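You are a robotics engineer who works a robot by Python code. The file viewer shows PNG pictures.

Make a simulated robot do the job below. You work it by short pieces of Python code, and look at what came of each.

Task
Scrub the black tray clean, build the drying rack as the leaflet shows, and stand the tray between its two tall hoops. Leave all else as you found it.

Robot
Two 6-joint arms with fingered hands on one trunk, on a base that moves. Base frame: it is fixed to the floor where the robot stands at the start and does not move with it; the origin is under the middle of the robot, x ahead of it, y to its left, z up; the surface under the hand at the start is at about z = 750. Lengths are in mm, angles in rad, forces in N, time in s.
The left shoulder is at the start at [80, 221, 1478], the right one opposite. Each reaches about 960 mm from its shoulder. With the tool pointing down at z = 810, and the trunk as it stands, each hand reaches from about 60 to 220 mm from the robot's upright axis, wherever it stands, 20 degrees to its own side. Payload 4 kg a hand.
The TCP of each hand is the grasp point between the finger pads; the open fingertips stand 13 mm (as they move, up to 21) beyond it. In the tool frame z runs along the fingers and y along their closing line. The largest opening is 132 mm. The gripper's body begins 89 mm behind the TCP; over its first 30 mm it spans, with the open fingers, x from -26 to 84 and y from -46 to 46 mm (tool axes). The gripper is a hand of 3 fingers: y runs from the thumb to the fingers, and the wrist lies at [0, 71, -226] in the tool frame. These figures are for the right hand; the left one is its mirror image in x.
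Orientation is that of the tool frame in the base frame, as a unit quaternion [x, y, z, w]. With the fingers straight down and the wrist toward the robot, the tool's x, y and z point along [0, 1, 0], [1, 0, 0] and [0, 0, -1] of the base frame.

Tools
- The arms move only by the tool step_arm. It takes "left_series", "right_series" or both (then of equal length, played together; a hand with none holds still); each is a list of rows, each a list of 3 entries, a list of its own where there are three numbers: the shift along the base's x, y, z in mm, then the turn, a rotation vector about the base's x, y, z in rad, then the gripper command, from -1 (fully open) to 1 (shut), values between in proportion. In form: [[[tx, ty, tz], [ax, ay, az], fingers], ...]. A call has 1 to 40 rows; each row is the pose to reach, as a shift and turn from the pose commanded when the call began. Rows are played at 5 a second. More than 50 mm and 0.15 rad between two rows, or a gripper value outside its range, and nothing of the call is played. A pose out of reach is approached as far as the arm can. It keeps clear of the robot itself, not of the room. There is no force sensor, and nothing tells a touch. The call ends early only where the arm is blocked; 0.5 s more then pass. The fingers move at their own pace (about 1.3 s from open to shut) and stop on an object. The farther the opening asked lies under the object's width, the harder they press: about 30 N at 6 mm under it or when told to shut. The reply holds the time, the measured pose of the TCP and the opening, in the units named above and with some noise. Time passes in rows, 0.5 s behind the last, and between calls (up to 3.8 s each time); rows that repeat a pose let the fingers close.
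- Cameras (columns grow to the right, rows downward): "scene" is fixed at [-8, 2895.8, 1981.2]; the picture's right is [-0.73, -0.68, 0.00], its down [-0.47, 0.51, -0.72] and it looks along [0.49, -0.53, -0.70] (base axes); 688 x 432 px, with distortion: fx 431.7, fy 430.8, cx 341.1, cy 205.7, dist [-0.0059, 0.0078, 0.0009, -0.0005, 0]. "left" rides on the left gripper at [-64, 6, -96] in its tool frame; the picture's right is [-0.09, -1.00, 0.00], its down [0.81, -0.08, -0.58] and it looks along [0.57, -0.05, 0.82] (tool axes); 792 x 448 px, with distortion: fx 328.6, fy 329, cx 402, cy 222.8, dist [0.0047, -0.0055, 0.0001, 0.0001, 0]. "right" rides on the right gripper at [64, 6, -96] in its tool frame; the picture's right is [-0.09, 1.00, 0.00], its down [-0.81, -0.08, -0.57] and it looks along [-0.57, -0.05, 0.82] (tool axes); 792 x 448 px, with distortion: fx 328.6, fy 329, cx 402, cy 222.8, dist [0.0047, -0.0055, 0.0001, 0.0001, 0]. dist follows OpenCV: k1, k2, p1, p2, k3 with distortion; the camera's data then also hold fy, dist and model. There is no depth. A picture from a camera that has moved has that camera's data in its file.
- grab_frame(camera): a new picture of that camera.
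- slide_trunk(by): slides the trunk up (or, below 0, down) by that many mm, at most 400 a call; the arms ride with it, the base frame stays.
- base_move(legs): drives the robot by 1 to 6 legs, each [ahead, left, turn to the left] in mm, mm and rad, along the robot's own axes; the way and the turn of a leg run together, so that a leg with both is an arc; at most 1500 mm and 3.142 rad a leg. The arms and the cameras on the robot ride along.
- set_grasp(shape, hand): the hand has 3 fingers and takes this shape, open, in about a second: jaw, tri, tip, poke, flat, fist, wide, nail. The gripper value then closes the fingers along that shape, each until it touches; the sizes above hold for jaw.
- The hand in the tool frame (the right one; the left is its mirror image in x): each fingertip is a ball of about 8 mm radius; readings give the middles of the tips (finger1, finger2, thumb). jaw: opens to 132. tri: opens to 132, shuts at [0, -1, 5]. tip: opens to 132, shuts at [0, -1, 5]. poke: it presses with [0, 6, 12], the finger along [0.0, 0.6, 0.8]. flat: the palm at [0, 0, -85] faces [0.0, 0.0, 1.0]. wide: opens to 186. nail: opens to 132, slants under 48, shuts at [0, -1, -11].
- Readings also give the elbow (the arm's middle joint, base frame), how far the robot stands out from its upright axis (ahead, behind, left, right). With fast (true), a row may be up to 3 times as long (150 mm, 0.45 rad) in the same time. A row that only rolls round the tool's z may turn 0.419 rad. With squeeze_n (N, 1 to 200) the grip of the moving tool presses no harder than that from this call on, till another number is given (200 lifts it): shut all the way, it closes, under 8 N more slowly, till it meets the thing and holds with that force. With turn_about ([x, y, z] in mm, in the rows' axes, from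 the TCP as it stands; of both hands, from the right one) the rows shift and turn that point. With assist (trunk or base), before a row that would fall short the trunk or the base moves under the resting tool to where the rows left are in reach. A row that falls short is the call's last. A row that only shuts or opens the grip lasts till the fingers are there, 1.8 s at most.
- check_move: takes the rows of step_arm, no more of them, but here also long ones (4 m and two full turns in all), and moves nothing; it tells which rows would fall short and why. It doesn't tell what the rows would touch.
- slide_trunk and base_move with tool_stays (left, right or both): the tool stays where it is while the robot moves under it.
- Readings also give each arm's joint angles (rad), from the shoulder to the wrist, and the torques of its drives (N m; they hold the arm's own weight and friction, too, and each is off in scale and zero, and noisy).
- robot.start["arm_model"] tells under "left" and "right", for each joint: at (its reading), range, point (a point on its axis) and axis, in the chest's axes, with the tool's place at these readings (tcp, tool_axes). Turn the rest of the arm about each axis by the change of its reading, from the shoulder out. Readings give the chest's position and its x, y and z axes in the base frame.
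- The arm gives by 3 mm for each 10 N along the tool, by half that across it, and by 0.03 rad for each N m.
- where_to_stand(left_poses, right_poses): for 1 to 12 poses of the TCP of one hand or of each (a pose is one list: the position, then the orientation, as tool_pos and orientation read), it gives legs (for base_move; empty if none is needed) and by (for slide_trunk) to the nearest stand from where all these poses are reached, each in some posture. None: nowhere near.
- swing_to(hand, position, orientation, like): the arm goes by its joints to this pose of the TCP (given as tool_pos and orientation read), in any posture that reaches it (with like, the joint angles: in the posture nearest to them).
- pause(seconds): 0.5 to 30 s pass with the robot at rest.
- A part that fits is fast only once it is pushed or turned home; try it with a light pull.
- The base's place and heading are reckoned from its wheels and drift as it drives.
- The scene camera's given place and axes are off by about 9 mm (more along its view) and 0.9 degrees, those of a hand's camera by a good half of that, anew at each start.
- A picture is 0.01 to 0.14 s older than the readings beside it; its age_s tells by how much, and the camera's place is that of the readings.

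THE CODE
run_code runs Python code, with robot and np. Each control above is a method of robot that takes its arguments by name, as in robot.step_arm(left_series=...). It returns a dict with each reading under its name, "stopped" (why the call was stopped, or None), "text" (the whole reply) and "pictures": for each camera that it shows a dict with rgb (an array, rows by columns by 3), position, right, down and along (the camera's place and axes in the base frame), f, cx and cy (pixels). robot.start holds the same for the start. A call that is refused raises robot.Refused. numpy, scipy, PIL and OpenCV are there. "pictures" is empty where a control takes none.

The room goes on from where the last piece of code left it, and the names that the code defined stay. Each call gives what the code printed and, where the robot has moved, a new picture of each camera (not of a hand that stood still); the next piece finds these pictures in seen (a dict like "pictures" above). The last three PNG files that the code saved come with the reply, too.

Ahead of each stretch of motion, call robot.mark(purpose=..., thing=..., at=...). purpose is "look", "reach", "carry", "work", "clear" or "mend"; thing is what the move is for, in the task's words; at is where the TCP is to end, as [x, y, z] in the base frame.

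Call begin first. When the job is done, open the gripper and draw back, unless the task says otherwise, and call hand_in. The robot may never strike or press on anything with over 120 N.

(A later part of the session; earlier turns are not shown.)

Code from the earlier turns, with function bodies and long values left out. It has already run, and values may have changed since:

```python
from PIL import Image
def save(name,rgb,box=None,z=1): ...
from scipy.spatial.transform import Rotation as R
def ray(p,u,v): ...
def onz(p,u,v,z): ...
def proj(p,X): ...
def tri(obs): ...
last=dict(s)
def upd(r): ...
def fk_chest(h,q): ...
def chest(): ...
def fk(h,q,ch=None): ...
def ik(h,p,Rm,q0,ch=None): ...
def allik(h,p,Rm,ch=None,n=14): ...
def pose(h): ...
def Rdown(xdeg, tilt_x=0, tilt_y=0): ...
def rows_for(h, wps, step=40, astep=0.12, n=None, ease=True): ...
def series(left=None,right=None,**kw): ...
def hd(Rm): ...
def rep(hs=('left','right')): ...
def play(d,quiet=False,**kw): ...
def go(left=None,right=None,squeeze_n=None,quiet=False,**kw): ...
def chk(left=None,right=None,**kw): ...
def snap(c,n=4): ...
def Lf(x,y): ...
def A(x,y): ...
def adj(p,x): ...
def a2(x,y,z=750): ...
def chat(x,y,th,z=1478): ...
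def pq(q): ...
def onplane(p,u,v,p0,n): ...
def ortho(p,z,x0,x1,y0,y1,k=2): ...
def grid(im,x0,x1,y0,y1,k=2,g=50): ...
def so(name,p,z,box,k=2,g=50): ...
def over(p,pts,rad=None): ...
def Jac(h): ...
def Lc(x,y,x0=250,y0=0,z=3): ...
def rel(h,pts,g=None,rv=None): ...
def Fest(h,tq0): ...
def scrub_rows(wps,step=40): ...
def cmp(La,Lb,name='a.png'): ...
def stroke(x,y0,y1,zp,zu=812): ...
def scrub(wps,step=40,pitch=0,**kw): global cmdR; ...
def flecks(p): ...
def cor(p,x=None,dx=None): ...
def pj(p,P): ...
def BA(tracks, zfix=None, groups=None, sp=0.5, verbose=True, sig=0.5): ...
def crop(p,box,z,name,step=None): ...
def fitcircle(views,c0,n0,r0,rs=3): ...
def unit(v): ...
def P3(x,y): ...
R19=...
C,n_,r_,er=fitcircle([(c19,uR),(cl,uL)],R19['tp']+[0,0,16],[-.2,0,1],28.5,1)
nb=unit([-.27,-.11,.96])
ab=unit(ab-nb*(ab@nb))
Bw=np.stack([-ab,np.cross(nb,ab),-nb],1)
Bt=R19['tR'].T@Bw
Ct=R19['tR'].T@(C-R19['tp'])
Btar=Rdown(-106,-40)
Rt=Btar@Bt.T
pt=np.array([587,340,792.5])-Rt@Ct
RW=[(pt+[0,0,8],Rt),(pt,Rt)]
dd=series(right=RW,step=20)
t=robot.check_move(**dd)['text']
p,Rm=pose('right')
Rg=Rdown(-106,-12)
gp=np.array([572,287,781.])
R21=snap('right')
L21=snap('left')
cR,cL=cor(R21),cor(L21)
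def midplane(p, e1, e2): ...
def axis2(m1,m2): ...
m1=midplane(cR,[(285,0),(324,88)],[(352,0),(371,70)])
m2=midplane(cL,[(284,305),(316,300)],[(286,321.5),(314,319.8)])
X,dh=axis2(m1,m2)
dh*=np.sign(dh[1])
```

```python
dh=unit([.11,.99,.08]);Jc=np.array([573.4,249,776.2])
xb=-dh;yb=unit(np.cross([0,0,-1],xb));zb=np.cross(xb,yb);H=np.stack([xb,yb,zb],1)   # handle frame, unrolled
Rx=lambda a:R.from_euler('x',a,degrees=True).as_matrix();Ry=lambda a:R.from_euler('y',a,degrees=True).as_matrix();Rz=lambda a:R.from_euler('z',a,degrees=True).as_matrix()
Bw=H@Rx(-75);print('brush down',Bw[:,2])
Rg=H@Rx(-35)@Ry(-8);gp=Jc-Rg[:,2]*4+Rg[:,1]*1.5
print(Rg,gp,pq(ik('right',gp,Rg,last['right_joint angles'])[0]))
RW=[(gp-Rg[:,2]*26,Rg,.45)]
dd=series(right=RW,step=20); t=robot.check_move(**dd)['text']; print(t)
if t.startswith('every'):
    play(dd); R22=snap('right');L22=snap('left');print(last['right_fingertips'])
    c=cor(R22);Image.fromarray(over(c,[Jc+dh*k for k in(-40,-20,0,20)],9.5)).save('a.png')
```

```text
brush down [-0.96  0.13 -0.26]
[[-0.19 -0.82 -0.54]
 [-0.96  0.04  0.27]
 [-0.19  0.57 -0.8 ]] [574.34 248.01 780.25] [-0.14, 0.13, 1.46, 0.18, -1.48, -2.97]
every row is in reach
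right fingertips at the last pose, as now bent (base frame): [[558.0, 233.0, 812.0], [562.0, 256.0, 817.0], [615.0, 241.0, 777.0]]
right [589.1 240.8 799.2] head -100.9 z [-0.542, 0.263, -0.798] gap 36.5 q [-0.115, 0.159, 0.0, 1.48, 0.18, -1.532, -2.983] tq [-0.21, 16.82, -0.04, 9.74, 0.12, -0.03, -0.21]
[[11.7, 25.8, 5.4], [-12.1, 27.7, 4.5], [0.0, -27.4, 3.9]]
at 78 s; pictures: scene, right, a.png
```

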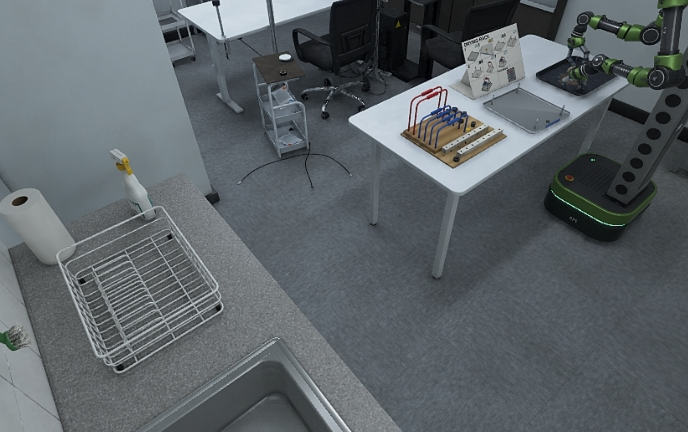

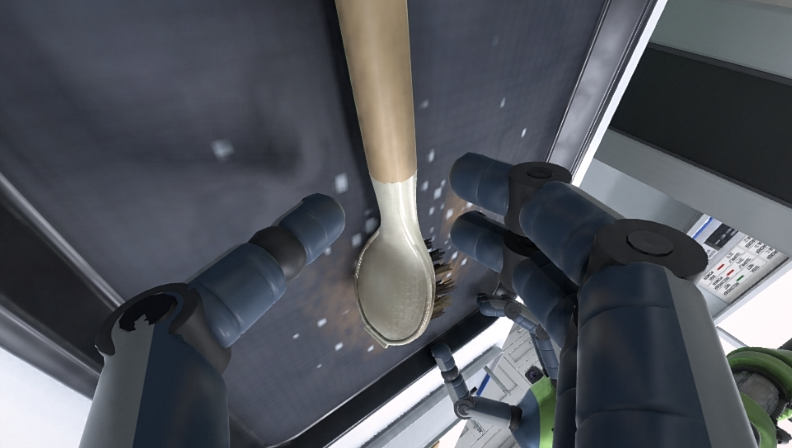

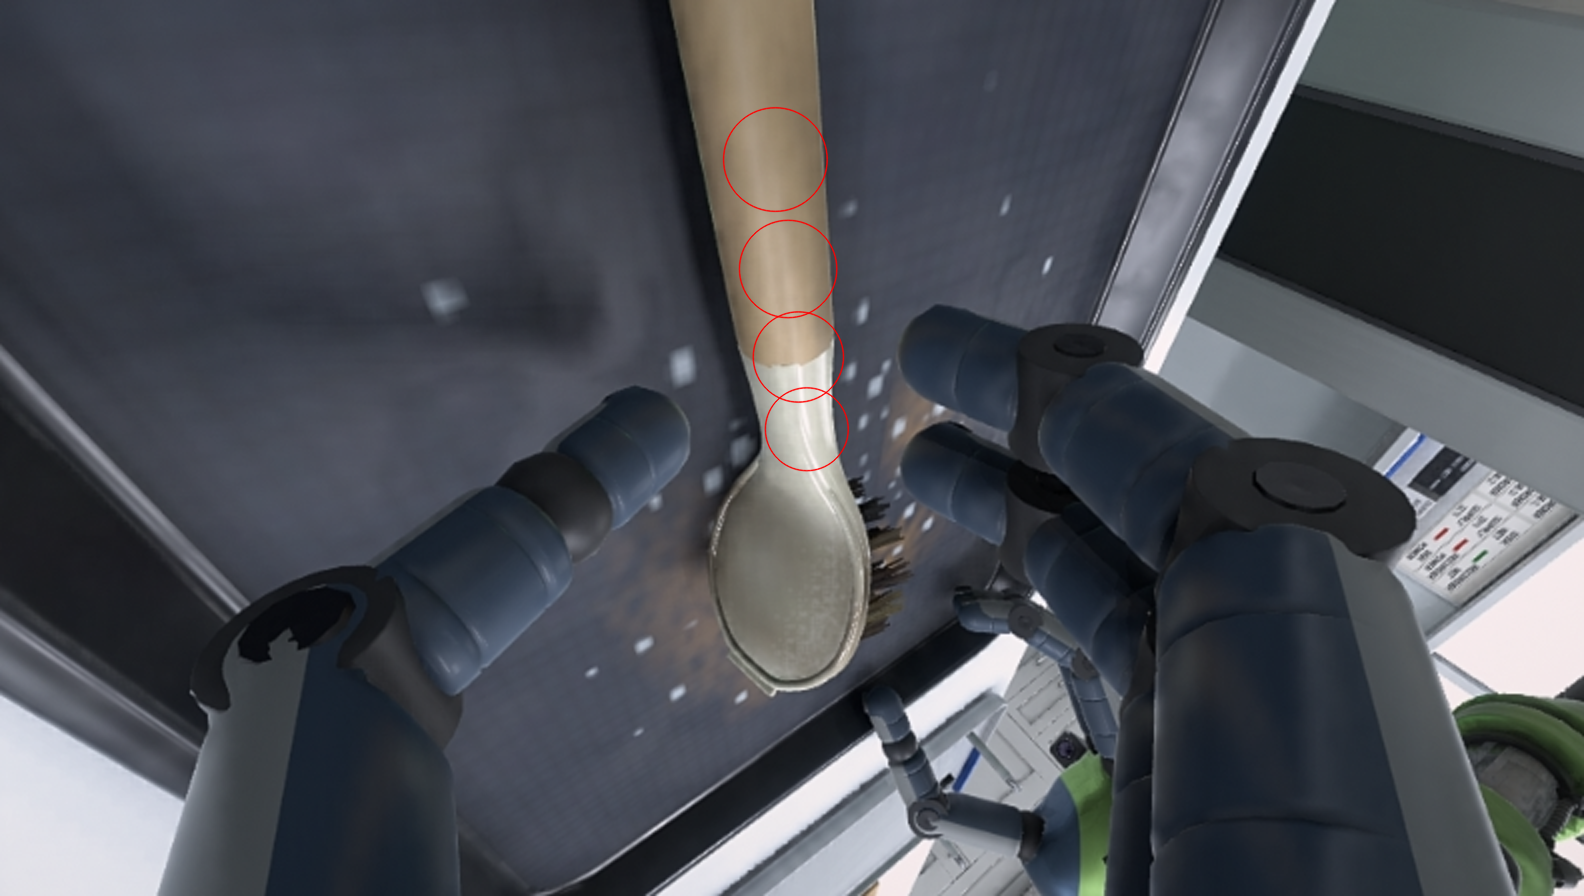

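```python
m3=midplane(c,[(335,0),(369,172)],[(407,0),(416.5,170)])
X,d2=axis2(m1,m3);d2*=np.sign(d2[1]);Jn=X+d2*(249-X[1])/d2[1];print(Jn,d2)
X,d3=axis2(m2,m3);print(X+d3*(249-X[1])/d3[1])
print(tri([(cR,348,81),(c,393,176)]))
```

```text
[574.14 249.   773.39] [0.11 0.99 0.07]
[575.5  249.   775.75]
(array([574.39, 247.13, 774.13]), [np.float64(1.0895109286596456), np.float64(1.0895109286596678)])
at 78 s; pictures: none, as the robot has not moved
```

```python
Jc=np.array([574.3,249,774.]);gp=Jc-Rg[:,2]*4+Rg[:,1]*1.5
dv=gp-R22['tp']
play(rel('right',[dv*.5,dv*.9,dv,dv,dv],g=[.5,.57,.6,.7,1]),squeeze_n=200)
print(last['right_fingertips'])
p,Rm=pose('right');Bt=Rm.T@Bw;Jt=Rm.T@(Jc-p);print(Bt,Jt)
def brushpose(J,hdg,pitch):
    B=Rdown(hdg,pitch);Rt=B@Bt.T;return np.array(J,float)-Rt@Jt,Rt
for J in([580,280,830],[520,230,805],[620,230,805],[560,400,805],[620,400,805]):
    print(J,pq(ik('right',*brushpose(J,-90,28),[-.6,-.3,0,1.8,-1.3,-1,-1.5])[0]))
RW=[(p+[0,0,25],None),brushpose([585,255,828],-94,15),brushpose([590,260,830],-92,28)]
dd=series(right=RW,step=25); t=robot.check_move(**dd)['text']; print(t)
if t.startswith('every') and 10<last['right_finger_gap']<20:
    robot.mark(purpose='work',thing='black tray',at=list(RW[-1][0]))
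    play(dd); R23=snap('right');L23=snap('left');print(last['right_fingertips'])
    Image.fromarray(L23['rgb'][::-1,::-1]).crop((300,0,650,240)).resize((1400,960),Image.LANCZOS).save('a.png')
```

```text
right [575.8 247.8 778.6] head -100.9 z [-0.541, 0.265, -0.798] gap 19.7 q [-0.131, 0.124, 0.0, 1.466, 0.18, -1.48, -2.979] tq [-0.63, 14.43, 0.36, 10.19, -0.04, 0.05, -0.25]
[[12.1, 16.5, 4.0], [-12.4, 12.3, 3.3], [-0.2, -12.0, 0.5]]
[[ 0.99 -0.09  0.11]
 [ 0.    0.76  0.64]
 [-0.14 -0.64  0.76]] [ 0.01 -1.34  4.8 ]
[580, 280, 830] [-0.74, -0.46, 1.88, -1.42, -0.56, -2.01]
[520, 230, 805] [-0.67, -0.63, 1.9, -1.72, -0.49, -1.68]
[620, 230, 805] [-0.44, -0.4, 1.77, -1.54, -0.26, -1.94]
[560, 400, 805] [-1.16, -0.26, 1.66, -1.44, -0.97, -1.9]
[620, 400, 805] [-1.0, -0.16, 1.58, -1.44, -0.81, -1.94]
every row is in reach
right fingertips at the last pose, as now bent (base frame): [[576.0, 246.0, 825.0], [577.0, 269.0, 819.0], [595.0, 265.0, 839.0]]
right [584.8 261.5 832.4] head -86.5 z [0.629, -0.255, -0.734] gap 0.0 q [-0.665, -0.461, 0.0, 1.885, -1.431, -0.524, -2.007] tq [-0.96, 1.78, 0.4, 10.3, -0.45, 0.12, -0.34]
[[11.9, -0.1, 2.6], [-11.8, 0.2, 2.1], [-0.4, 1.1, -0.9]]
at 84 s; pictures: scene, right, a.png
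```

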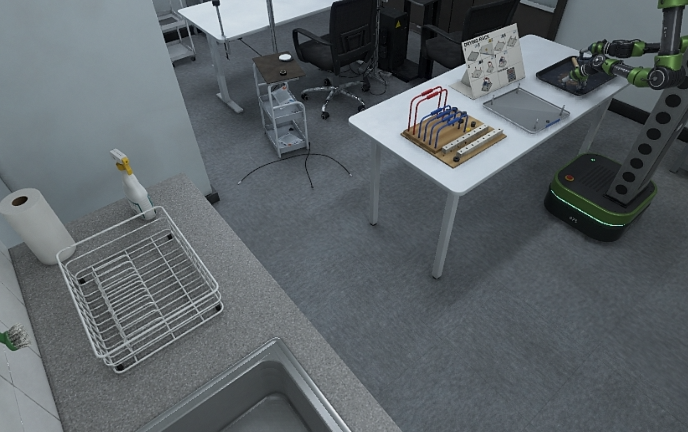

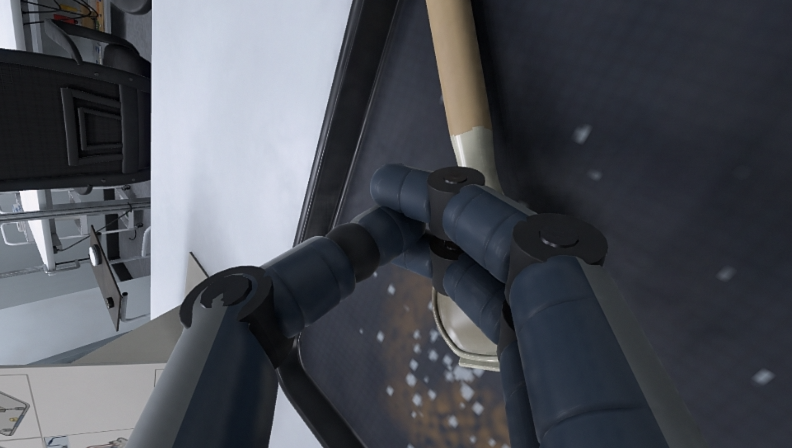

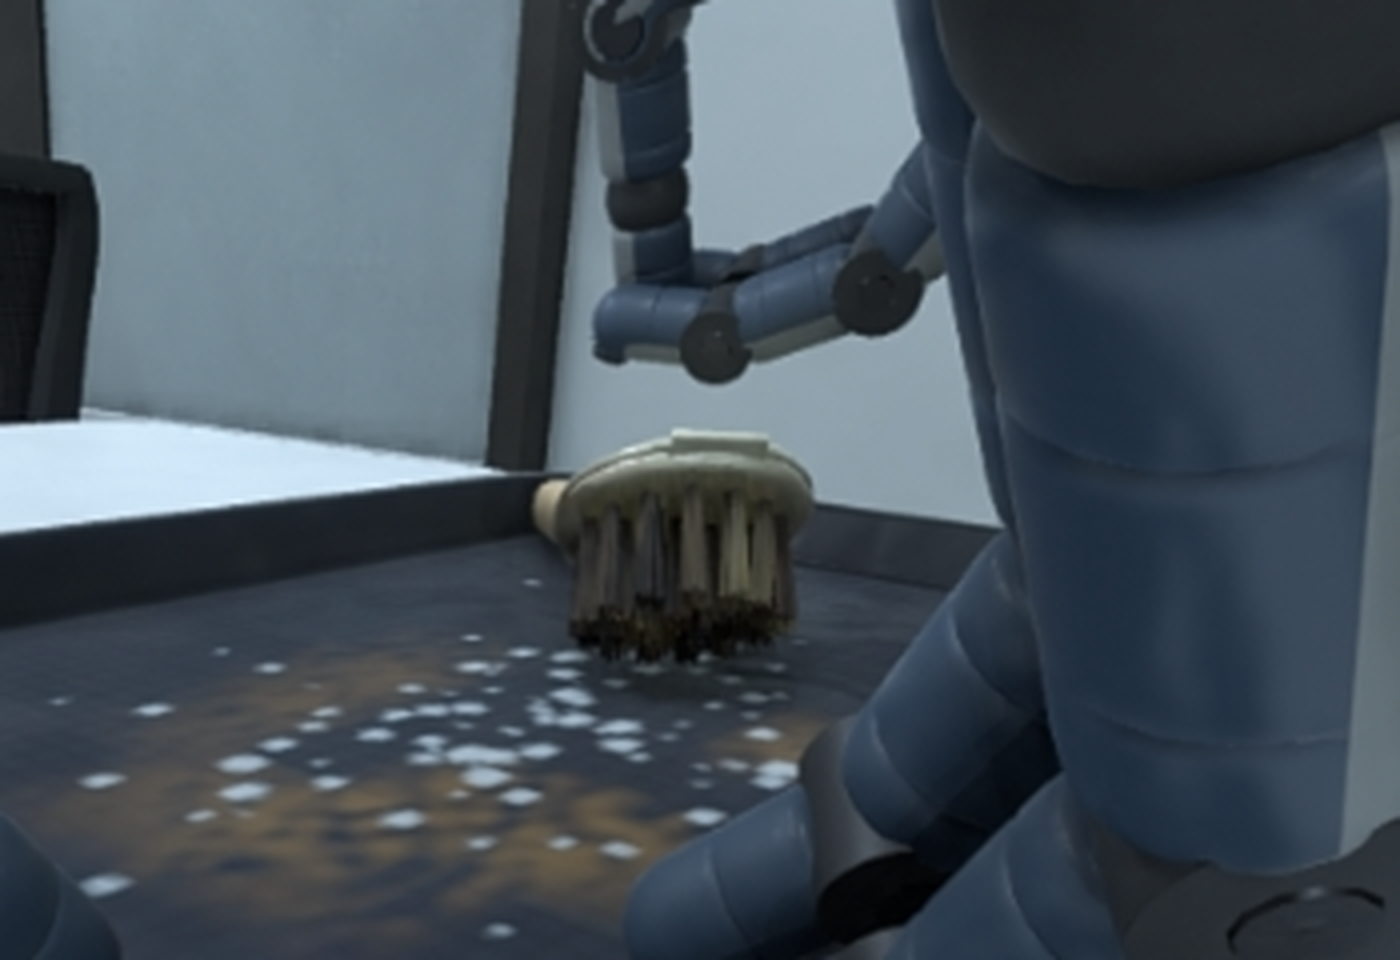

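```python
cR,cL=cor(R23),cor(L23)
crop(R23,(400,0,540,400),2.6,'a.png')
def Lq(x,y,x0=300,y0=0,z=4): return 791-(x0+(x+.5)/z-.5),447-(y0+(y+.5)/z-.5)
print('tab',tri([(cR,460,364),(cL,*Lq(673,438))]))
m1=midplane(cR,[(426.5,0),(449,128)],[(471,0),(491,125)]);print(m1)
for uv in((449,0),(470,129)):
    o,d_=ray(cR,*uv);print([o+d_*(z-o[2])/d_[2] for z in(774,780,786)],9.7/np.sin(m1[2]))
o,d_=ray(cL,*Lq(555,503));print('end',o+d_*((m1[0]-o)@m1[1])/(d_@m1[1]))
print('rim',fitcircle([(cL,[Lq(*a) for a in[(558,520),(570,485),(610,458),(790,458),(813,490),(805,520)]]),(cR,[(432,295),(436,322),(446,343),(458,356)])],np.array([570,320,792.]),[.15,-.6,.77],29,1))
```

```text
tab (array([554.86, 319.72, 809.99]), [np.float64(0.18065265157211624), np.float64(0.18065265157219504)])
(array([521.16, 227.6 , 920.39]), array([0.81, 0.41, 0.41]), np.float64(0.058480504352211984))
[array([620.22, 177.49, 774.  ]), array([616.16, 179.55, 780.  ]), array([612.1, 181.6, 786. ])] 165.9618237709826
[array([593.91, 230.62, 774.  ]), array([590.92, 230.49, 780.  ]), array([587.94, 230.37, 786.  ])] 165.9618237709826
end [663.14 102.98 763.74]
rim (array([558.29, 294.71, 793.83]), array([ 0.29, -0.49,  0.83]), np.float64(27.152891197674386), np.float64(0.9857606135236345))
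at 84 s; pictures: a.png
```

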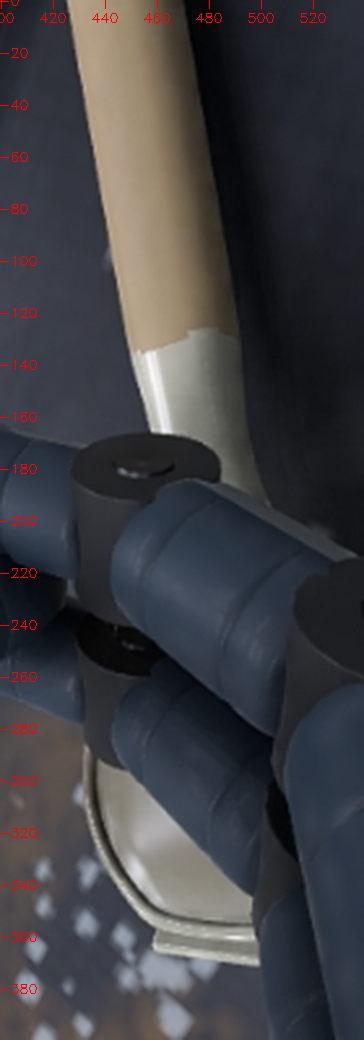

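```python
q=np.array(last['right_joint angles'])
for hdg in(-63,-72,-80):
    print(hdg)
    for tilt in(0,10):
        for lean in(0,10,20,30):
            qq,e_=ik('right',np.array([595,225,780.]),Rdown(hdg,tilt)@Rx(lean),q);print('  ',tilt,lean,pq(qq),round(e_,1))
print([pq(x) for x in allik('right',[595,225,780.],Rdown(-63,-10))],[pq(x) for x in allik('right',[595,225,780.],Rdown(117,0))])
```

```text
-63
   0 0 [-0.48, -0.24, 1.8, -0.25, -0.83, -3.0] 107.2
   0 10 [-0.46, -0.33, 1.83, -0.26, -0.6, -3.0] 101.3
   0 20 [0.0, -0.31, 1.81, -2.3, 0.75, -1.04] 0.0
   0 30 [0.08, -0.35, 1.76, -1.92, 0.71, -1.41] 0.0
   10 0 [-0.52, -0.25, 1.78, -0.39, -0.79, -3.0] 83.5
   10 10 [-0.49, -0.34, 1.81, -0.4, -0.56, -3.0] 77.7
   10 20 [-0.45, -0.4, 1.8, -0.41, -0.3, -3.0] 73.0
   10 30 [-0.02, -0.39, 1.78, -1.93, 0.55, -1.54] 0.0
-72
   0 0 [-0.41, -0.21, 1.8, -0.19, -0.88, -3.0] 74.5
   0 10 [-0.39, -0.3, 1.84, -0.2, -0.64, -3.0] 68.5
   0 20 [-0.37, -0.38, 1.83, -0.21, -0.39, -3.0] 62.8
   0 30 [-0.02, -0.39, 1.78, -2.01, 0.47, -1.26] 0.0
   10 0 [-0.46, -0.21, 1.78, -0.34, -0.86, -3.0] 52.5
   10 10 [-0.43, -0.3, 1.82, -0.35, -0.63, -3.0] 46.5
   10 20 [-0.39, -0.38, 1.82, -0.36, -0.37, -3.0] 41.2
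   10 30 [-0.14, -0.42, 1.79, -2.14, 0.3, -1.26] 0.0
-80
   0 0 [-0.34, -0.19, 1.8, -0.15, -0.91, -3.0] 44.7
   0 10 [-0.33, -0.28, 1.84, -0.16, -0.68, -3.0] 38.7
   0 20 [-0.31, -0.36, 1.84, -0.17, -0.42, -3.0] 33.0
   0 30 [-0.13, -0.41, 1.8, -2.3, 0.26, -0.9] 0.0
   10 0 [-0.39, -0.19, 1.79, -0.3, -0.91, -3.0] 24.1
   10 10 [-0.38, -0.28, 1.83, -0.31, -0.68, -3.0] 17.9
   10 20 [-0.34, -0.36, 1.83, -0.31, -0.43, -3.0] 12.3
   10 30 [-0.3, -0.42, 1.79, -0.32, -0.15, -3.0] 7.8
[[-0.03, -0.1, 1.72, -2.6, 1.14, -0.64], [-0.03, -0.1, 1.72, 0.54, -1.14, 2.5]] []
at 84 s; pictures: none, as the robot has not moved
```

```python
Rg=Rdown(-63,-8);gp=np.array([594.3,226,779.5])
RRh=Rdown(-125,-18)@Rx(10)
RW=[([500,215,825],Rdown(-115,0)@Rx(22),.6),([468,190,790],RRh,.4)]
LW=[([530,480,830],None,.3),([560,380,860],Rdown(-63,10),.3),(gp-Rg[:,2]*35,Rg,.3)]
dd=series(left=LW,right=RW,step=35); t=robot.check_move(**dd)['text']; print(t)
print(pq(ik('left',np.array([806,290,773.]),Rdown(-96,-8),[-.5,.5,0,1,-.3,-.8,-2.5])[0]))
if t.startswith('every'):
    robot.mark(purpose='mend',thing='brush',at=list(gp))
    play(dd); R24=snap('right');L24=snap('left');print(last['right_fingertips'],last['left_fingertips'])
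```

```text
every row is in reach
left fingertips at the last pose, as now bent (base frame): [[562.0, 219.0, 808.0], [573.0, 198.0, 804.0], [626.0, 238.0, 808.0]]
right fingertips at the last pose, as now bent (base frame): [[463.0, 182.0, 785.0], [476.0, 200.0, 792.0], [468.0, 191.0, 791.0]]
[-0.53, 0.71, 0.53, -0.66, -0.8, -2.25]
left [596.3 223.7 811.3] head -63.2 z [-0.059, 0.137, -0.989] gap 46.7 q [-0.909, 0.473, 0.0, 1.072, -0.714, -1.639, -1.676] tq [-0.99, 17.51, -0.62, 6.3, -0.44, -0.4, -0.1]
right [468.1 190.2 790.4] head -125.4 z [0.312, 0.151, -0.938] gap 39.3 q [-0.14, -0.668, 0.0, 2.086, -0.49, -0.595, -2.108] tq [-0.57, -3.23, 0.44, 11.11, -0.23, 0.45, -0.18]
[[12.2, 27.8, 5.3], [-11.4, 27.5, 5.5], [0.2, -28.7, 4.0]] [[-12.3, 30.7, 5.1], [12.1, 31.4, 5.0], [0.0, -32.2, 4.0]]
at 88 s; pictures: scene, right, left
```

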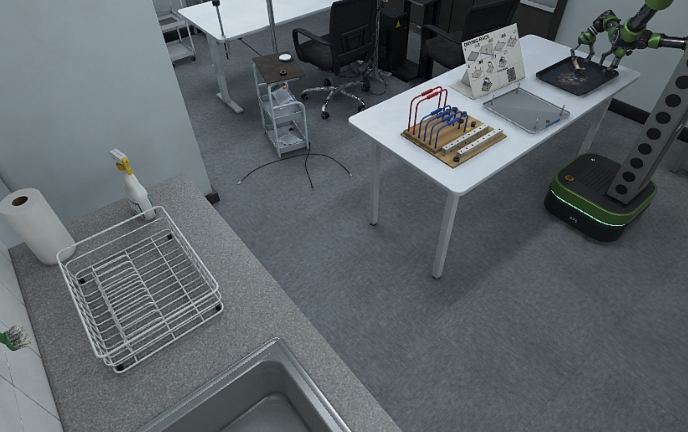

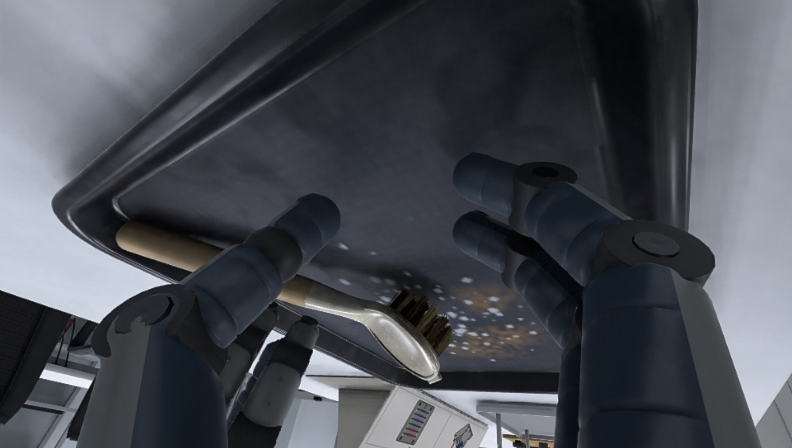

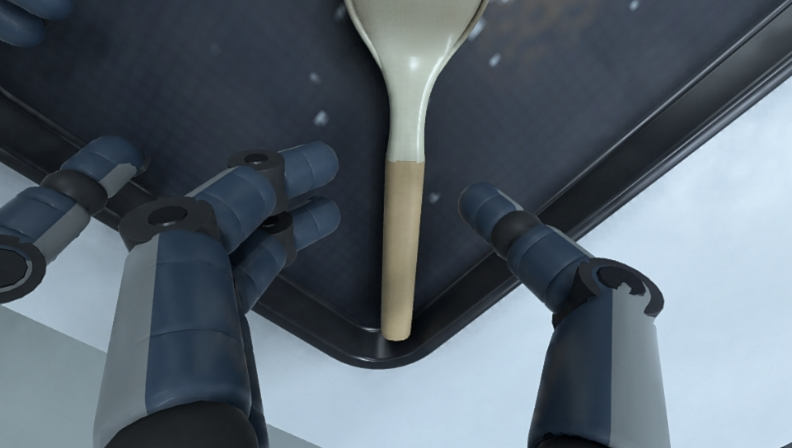

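```python
cR2,cL2=cor(R24),cor(L24)
ma=midplane(cL2,[(386,163),(381,330)],[(424.5,163),(411,333)])
crop(R24,(100,200,460,400),4,'a.png')
X,dh=axis2(m1,ma);dh*=np.sign(dh[1]);print(X,dh)
J1=tri([(cL2,405,160),(cR,470,129),(cR2,306,293)]);print(J1)
E1=tri([(cL2,396,334),(cR2,124,236)]);print(E1)
print(L24['tR'].T@(J1[0]-L24['tp']),L24['tR'].T@unit(E1[0]-J1[0]))
```

```text
[568.85 279.34 775.03] [-0.49  0.87  0.11]
(array([595.59, 230.18, 772.93]), [np.float64(0.935533498364413), np.float64(1.1319963701119098), np.float64(0.24906310893143624)])
(array([654.67, 126.69, 766.03]), [np.float64(0.35847082835532446), np.float64(0.3584708283554989)])
[-0.33 -1.92 38.87] [ 0.99 -0.05 -0.09]
at 88 s; pictures: a.png
```

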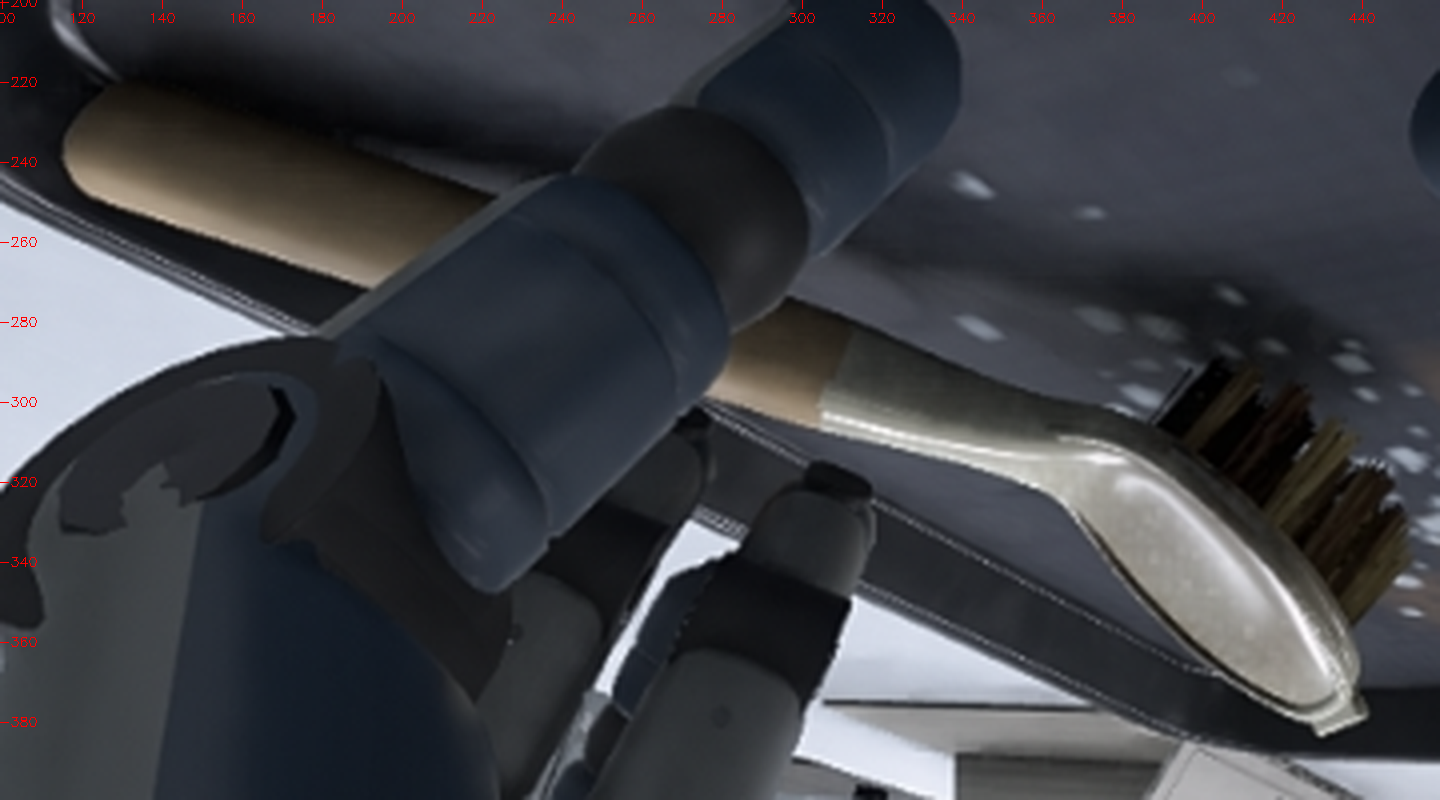

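```python
Rg=Rdown(-60.5,-5);dh=unit(J1[0]-E1[0]);gp=J1[0]-dh*7-Rg[:,2]*2.3
p,Rm=pose('right');zt=min((p+Rm@t)[2] for t in np.array(last['right_fingertips']));print(gp,zt)
go(left=[(gp,Rg,.45)],right=[(p+[0,0,760.5-zt],None)],step=14)
play(rel('left',[[0,0,0]]*2,g=[.65,1]),squeeze_n=200);print(last['left_fingertips'])
R25=snap('right');L25=snap('left');crop(R25,(100,200,460,400),4,'a.png')
```

```text
[599.15 223.93 774.81] 777.2686654189246
left [599.5 223.  774.4] head -60.5 z [-0.045, 0.07, -0.997] gap 35.4 q [-0.895, 0.464, 0.0, 0.984, -0.693, -1.539, -1.546] tq [-0.76, 16.33, -0.66, 6.0, -0.28, -0.28, 0.01]
right [467.8 191.3 775.7] head -125.4 z [0.311, 0.153, -0.938] gap 39.2 q [-0.14, -0.654, 0.0, 2.035, -0.518, -0.564, -2.075] tq [-0.77, -4.47, 0.49, 8.49, -0.15, 0.19, -0.28]
left [599.3 223.  774.4] head -60.6 z [-0.045, 0.07, -0.997] gap 15.1 q [-0.895, 0.463, 0.0, 0.986, -0.693, -1.538, -1.546] tq [-0.73, 16.47, 0.0, 6.3, -0.5, -0.34, 0.0]
[[-12.1, 15.1, 5.0], [12.1, 15.6, 5.0], [0.3, -13.1, 2.2]]
at 91 s; pictures: scene, right, left, a.png
```

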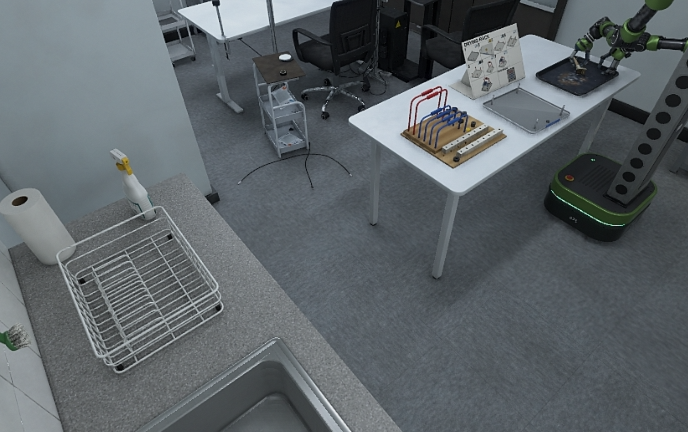

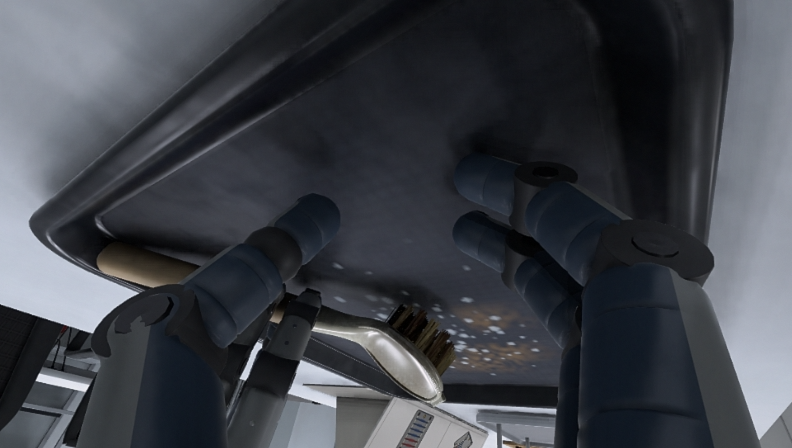

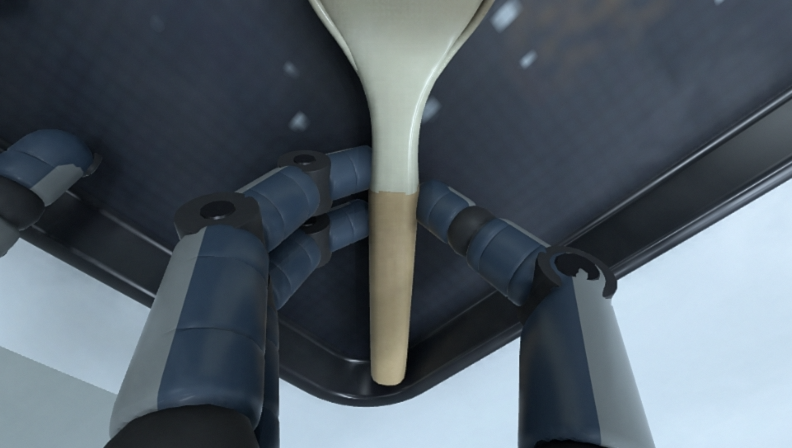

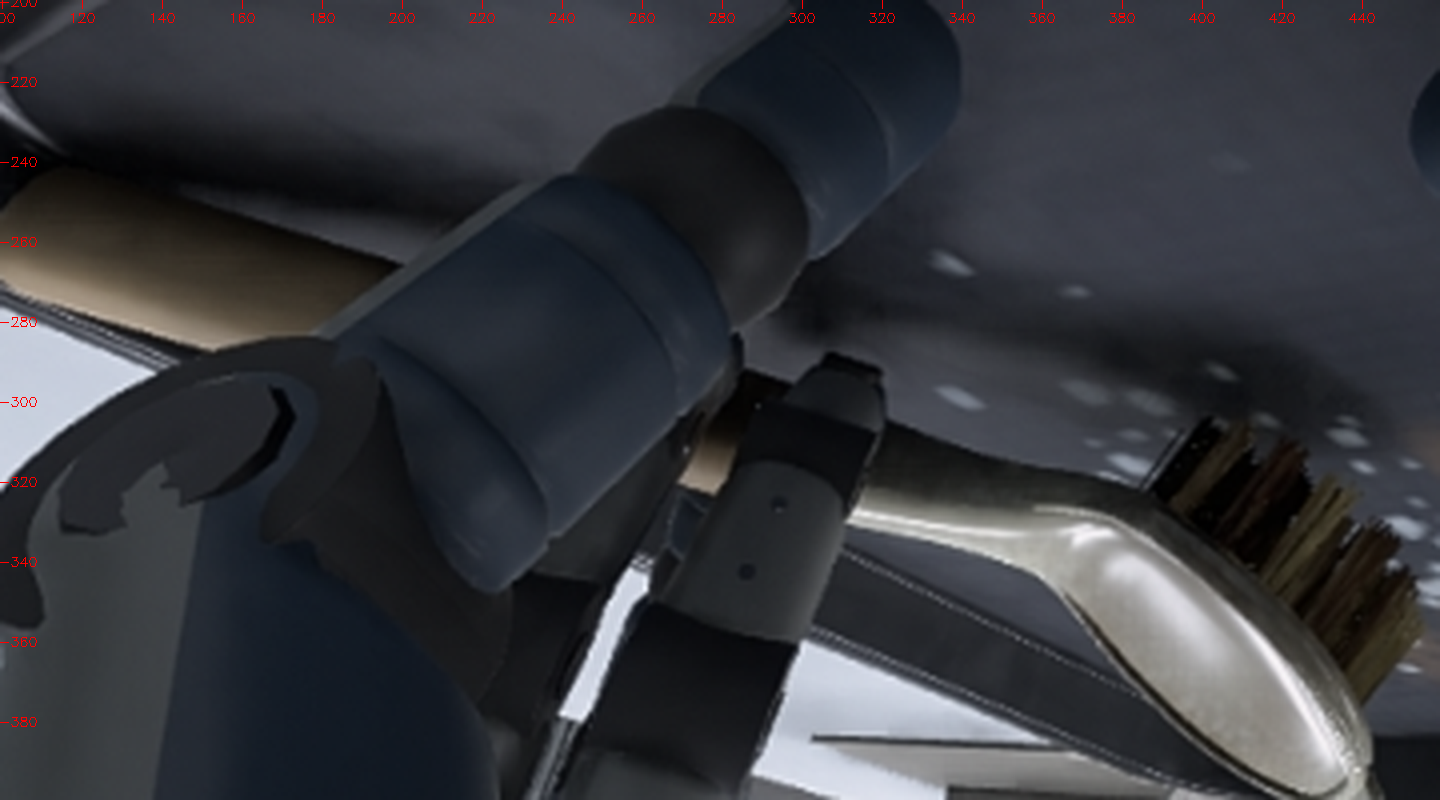

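```python
Rs=Rdown(-80,31);off=47*np.array([np.cos(np.radians(-80)),np.sin(np.radians(-80)),0])
def hp(x,y,z): return np.array([x,y,z],float)+off
robot.mark(purpose='work',thing='black tray',at=list(hp(560,450,802)))
LW=[([597,226,800],Rdown(-62,3)),([610,225,822],Rdown(-72,22)),(hp(614,268,812),Rs)]
dd=series(left=LW,step=25); t=robot.check_move(**dd)['text']; print(t)
if t.startswith('every'):
    play(dd);R26=snap('right');L26=snap('left');crop(R26,(200,200,560,400),4,'a.png')
    print(last['left_fingertips'])
```

```text
every row is in reach
left fingertips at the last pose, as now bent (base frame): [[607.0, 227.0, 802.0], [609.0, 206.0, 814.0], [636.0, 223.0, 811.0]]
left [621.8 222.2 812.6] head -79.8 z [0.093, -0.51, -0.855] gap 15.9 q [-0.744, 0.054, 0.0, 1.567, -0.508, -0.899, -1.689] tq [-0.49, 10.94, -0.13, 6.78, -0.07, 0.39, 0.06]
[[-12.1, 15.1, 5.0], [12.1, 15.6, 5.0], [0.3, -13.1, 2.2]]
at 95 s; pictures: scene, left, a.png
```

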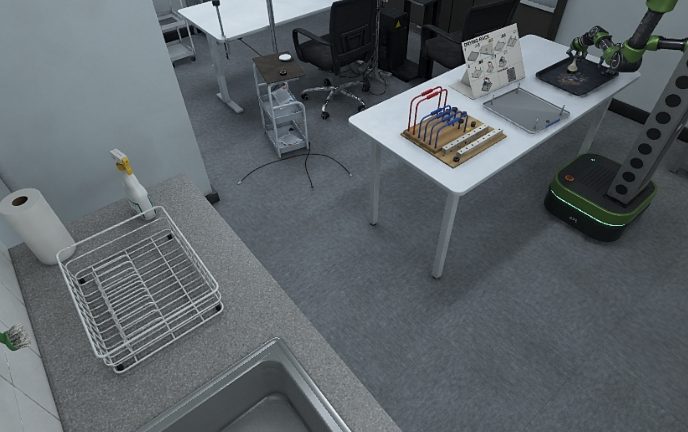

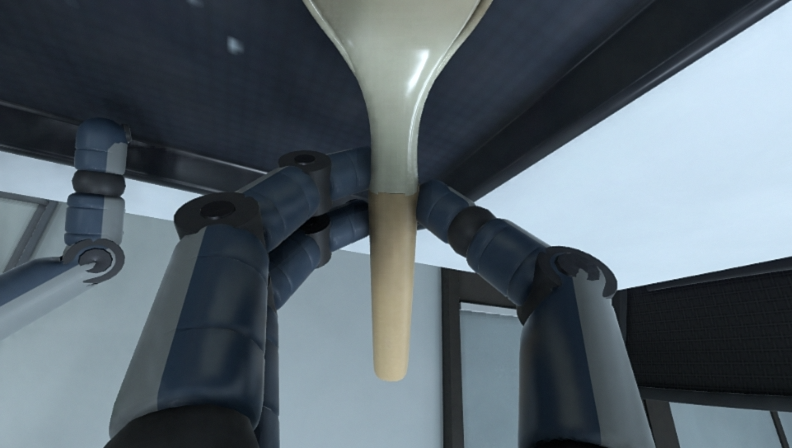

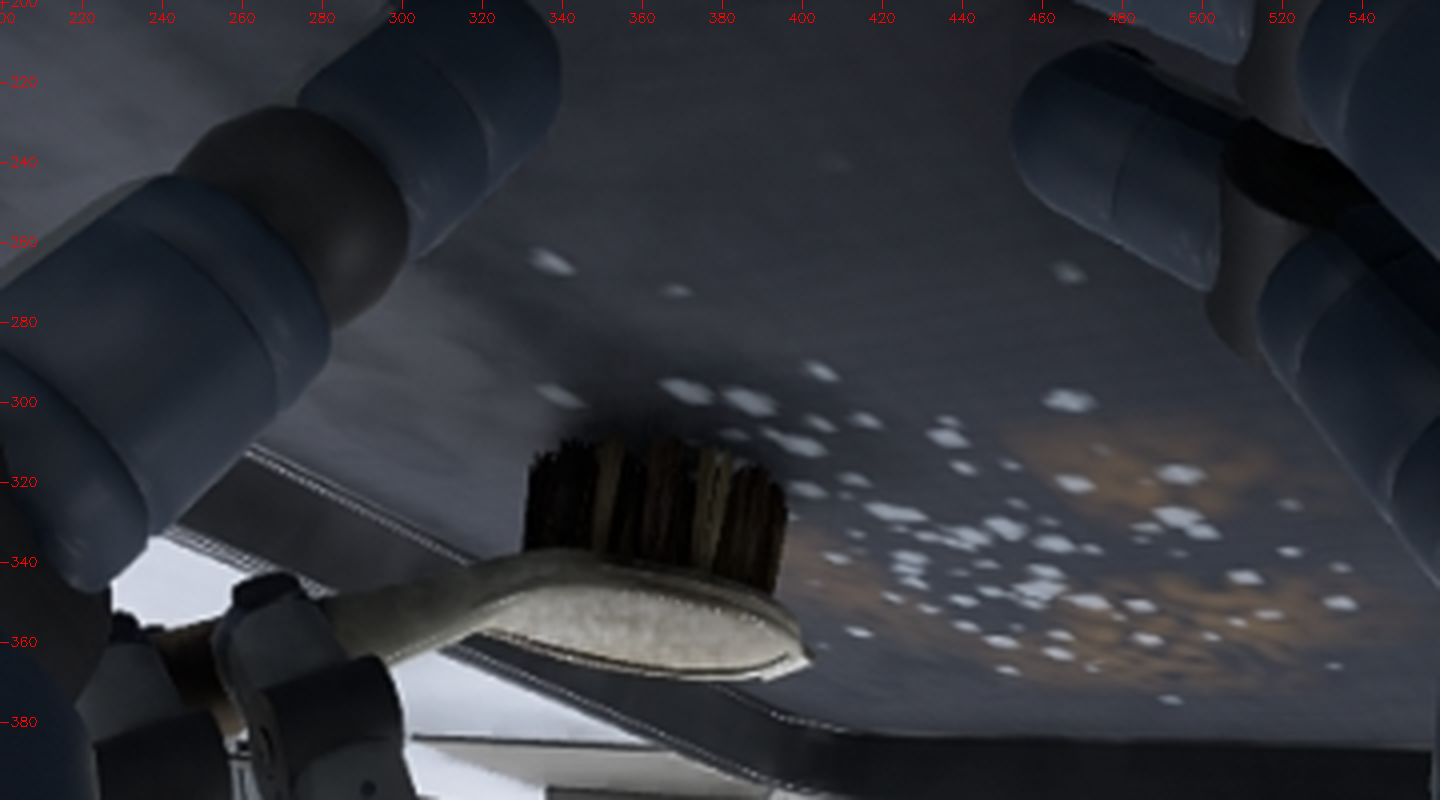

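```python
c=cor(R26);so('a.png',c,756,(440,700,200,520),3)
p,Rm=pose('left');nl=Rm[:,1].copy()
for uv in((331,315),(345,309),(372,309),(396,322),(402,364)):
    print([onplane(c,*uv,p+nl*k,nl) for k in(0,20)])
```

```text
[array([614.1 , 265.42, 759.37]), array([595.76, 254.33, 766.6 ])]
[array([612.35, 275.22, 751.01]), array([594.16, 263.29, 758.95])]
[array([608.18, 298.43, 742.6 ]), array([590.35, 284.53, 751.25])]
[array([603.67, 323.41, 745.32]), array([586.22, 307.38, 753.74])]
[array([601.5 , 335.18, 776.66]), array([584.23, 318.15, 782.42])]
at 95 s; pictures: a.png
```

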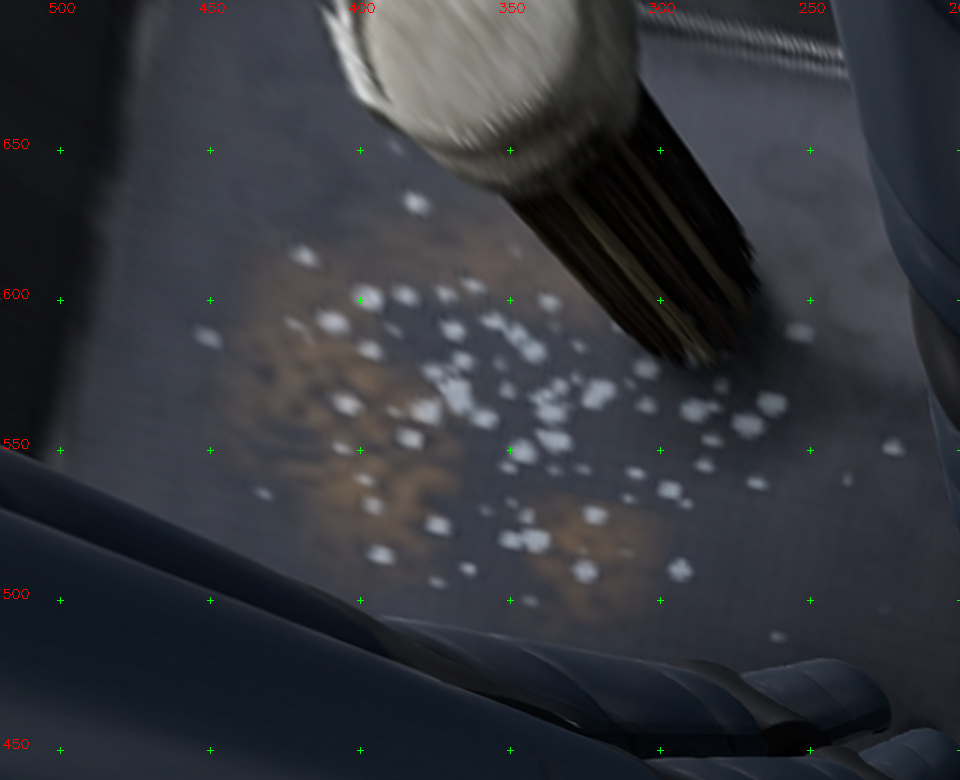

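```python
cmdL=hp(614,268,812)
def scrubL(wps,step=30):
    global cmdL
    pts=[];p=cmdL.copy()
    for w in wps:
        w=hp(*w);n=max(1,int(np.ceil(np.linalg.norm(w-p)/step)))
        pts+=[p+(w-p)*(i+1)/n-cmdL for i in range(n)];p=w
    base=np.zeros(3)
    for i in range(0,len(pts),40):
        ch=[p-base for p in pts[i:i+40]];dd=rel('left',ch);t=robot.check_move(**dd)['text']
        if not t.startswith('every'): print(t);return
        r=play(dd);cmdL=cmdL+ch[-1];base=base+ch[-1]
        if r['stopped']: return
zp=802;zu=806
scrubL([[618,285,zp],[624,435,zp],[612,446,zp],[596,350,zu],[596,365,zp],[594,450,zp],[580,456,zp],[568,350,zu],[568,365,zp],[566,450,zp],[562,456,zp],[600,300,zu],[612,268,zu]])
R27=snap('right');L27=snap('left');crop(R27,(200,200,560,400),4,'a.png');so('b.png',cor(R27),756,(440,700,200,520),3);print(last['left_fingertips'])
```

```text
left [620.8 221.8 806.2] head -80.0 z [0.092, -0.508, -0.857] gap 15.9 q [-0.745, 0.052, 0.0, 1.555, -0.515, -0.89, -1.682] tq [-1.2, 10.81, -0.5, 7.79, -0.11, 0.32, 0.07]
[[-11.6, 14.1, 3.7], [12.8, 15.3, 4.4], [-0.2, -13.8, 2.7]]
at 102 s; pictures: scene, left, a.png, b.png
```

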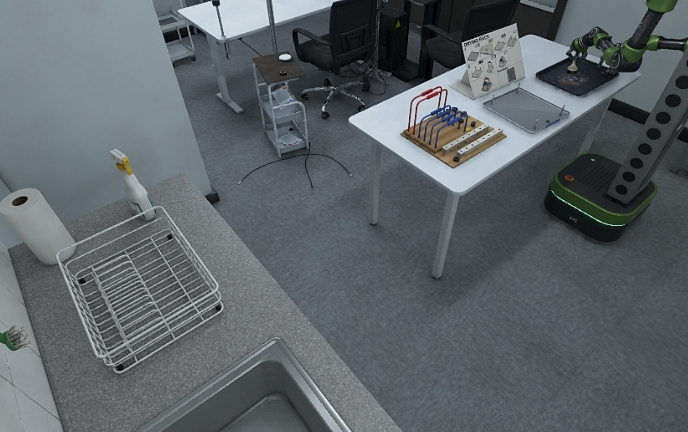

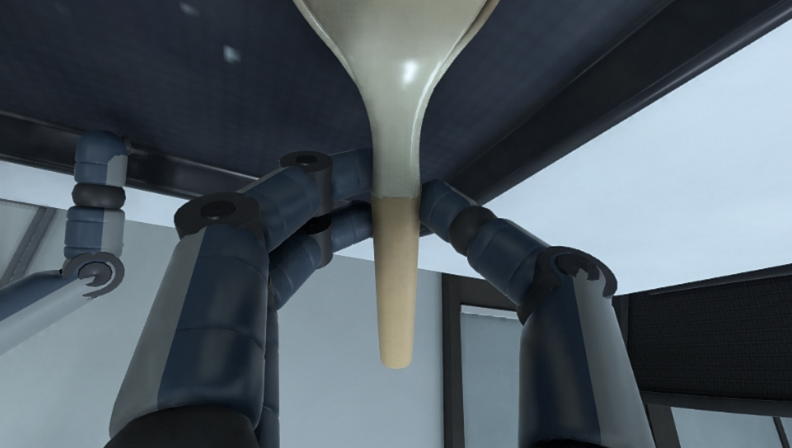

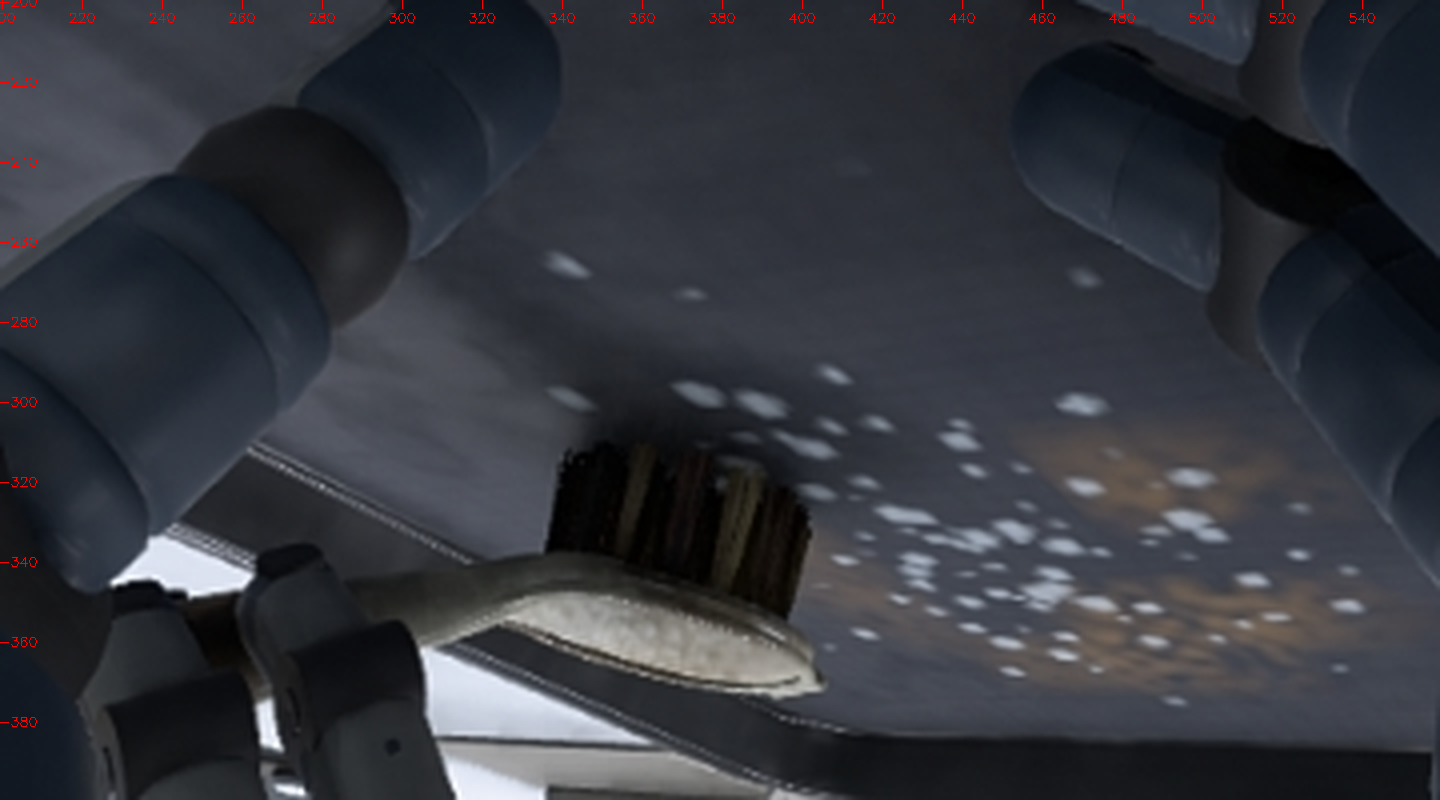

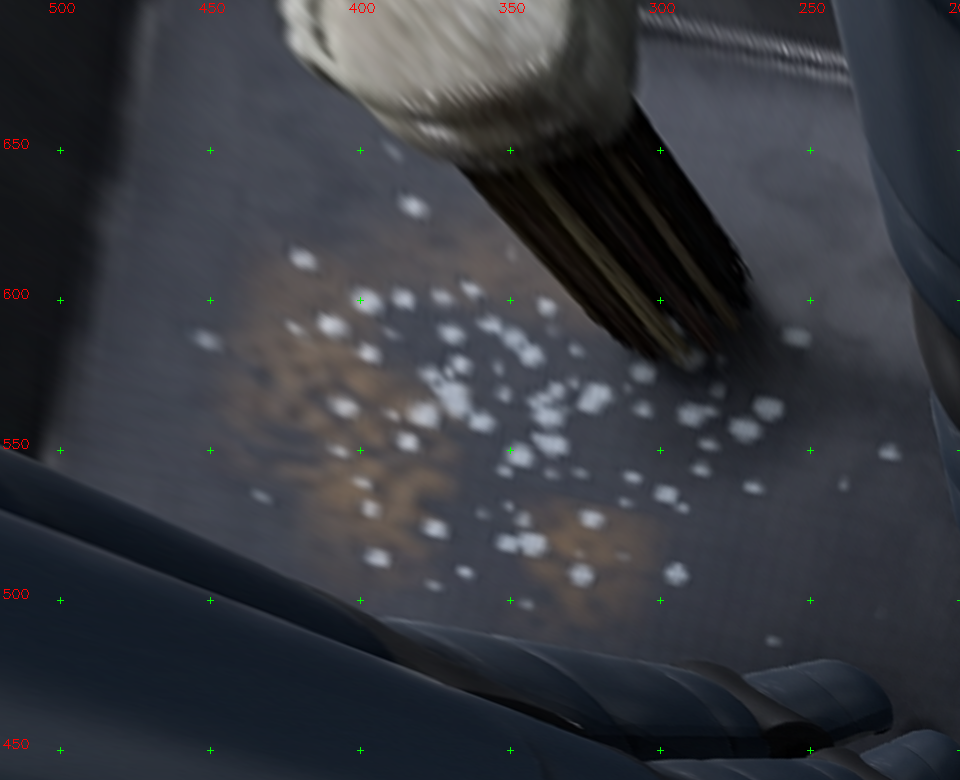

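```python
def scrubL(wps,step=30,pitch=0):
    global cmdL
    pts=[];p=cmdL.copy();ay=pose('left')[1][:,1]
    for w in wps:
        w=hp(*w);n=max(1,int(np.ceil(np.linalg.norm(w-p)/step)))
        pts+=[p+(w-p)*(i+1)/n-cmdL for i in range(n)];p=w
    base=np.zeros(3)
    for i in range(0,len(pts),40):
        ch=[p-base for p in pts[i:i+40]];rv=[ay*np.radians(pitch)*min(1,(k+1)/2) if i==0 else np.zeros(3) for k in range(len(ch))]
        dd=rel('left',ch,rv=rv);t=robot.check_move(**dd)['text']
        if not t.startswith('every'): print(t);return
        r=play(dd);cmdL=cmdL+ch[-1];base=base+ch[-1]
        if r['stopped']: return
zp=796;zu=799
scrubL([[613,266,802],[615,280,zp],[620,440,zp],[610,448,zp],[596,360,zu],[594,370,zp],[590,452,zp],[585,452,zp],[600,300,zu],[612,268,zu]],pitch=-9)
R28=snap('right');L28=snap('left');crop(R28,(200,200,560,400),4,'a.png');so('b.png',cor(R28),756,(440,700,200,520),3);print(last['left_fingertips'])
```

```text
left [620.6 221.4 799.7] head -80.0 z [0.063, -0.368, -0.928] gap 15.9 q [-0.78, 0.131, 0.0, 1.487, -0.55, -1.04, -1.744] tq [-1.31, 12.53, -0.43, 6.5, -0.24, 0.24, -0.02]
[[-11.6, 14.1, 3.7], [12.8, 15.3, 4.4], [-0.2, -13.8, 2.7]]
at 107 s; pictures: scene, left, a.png, b.png
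```

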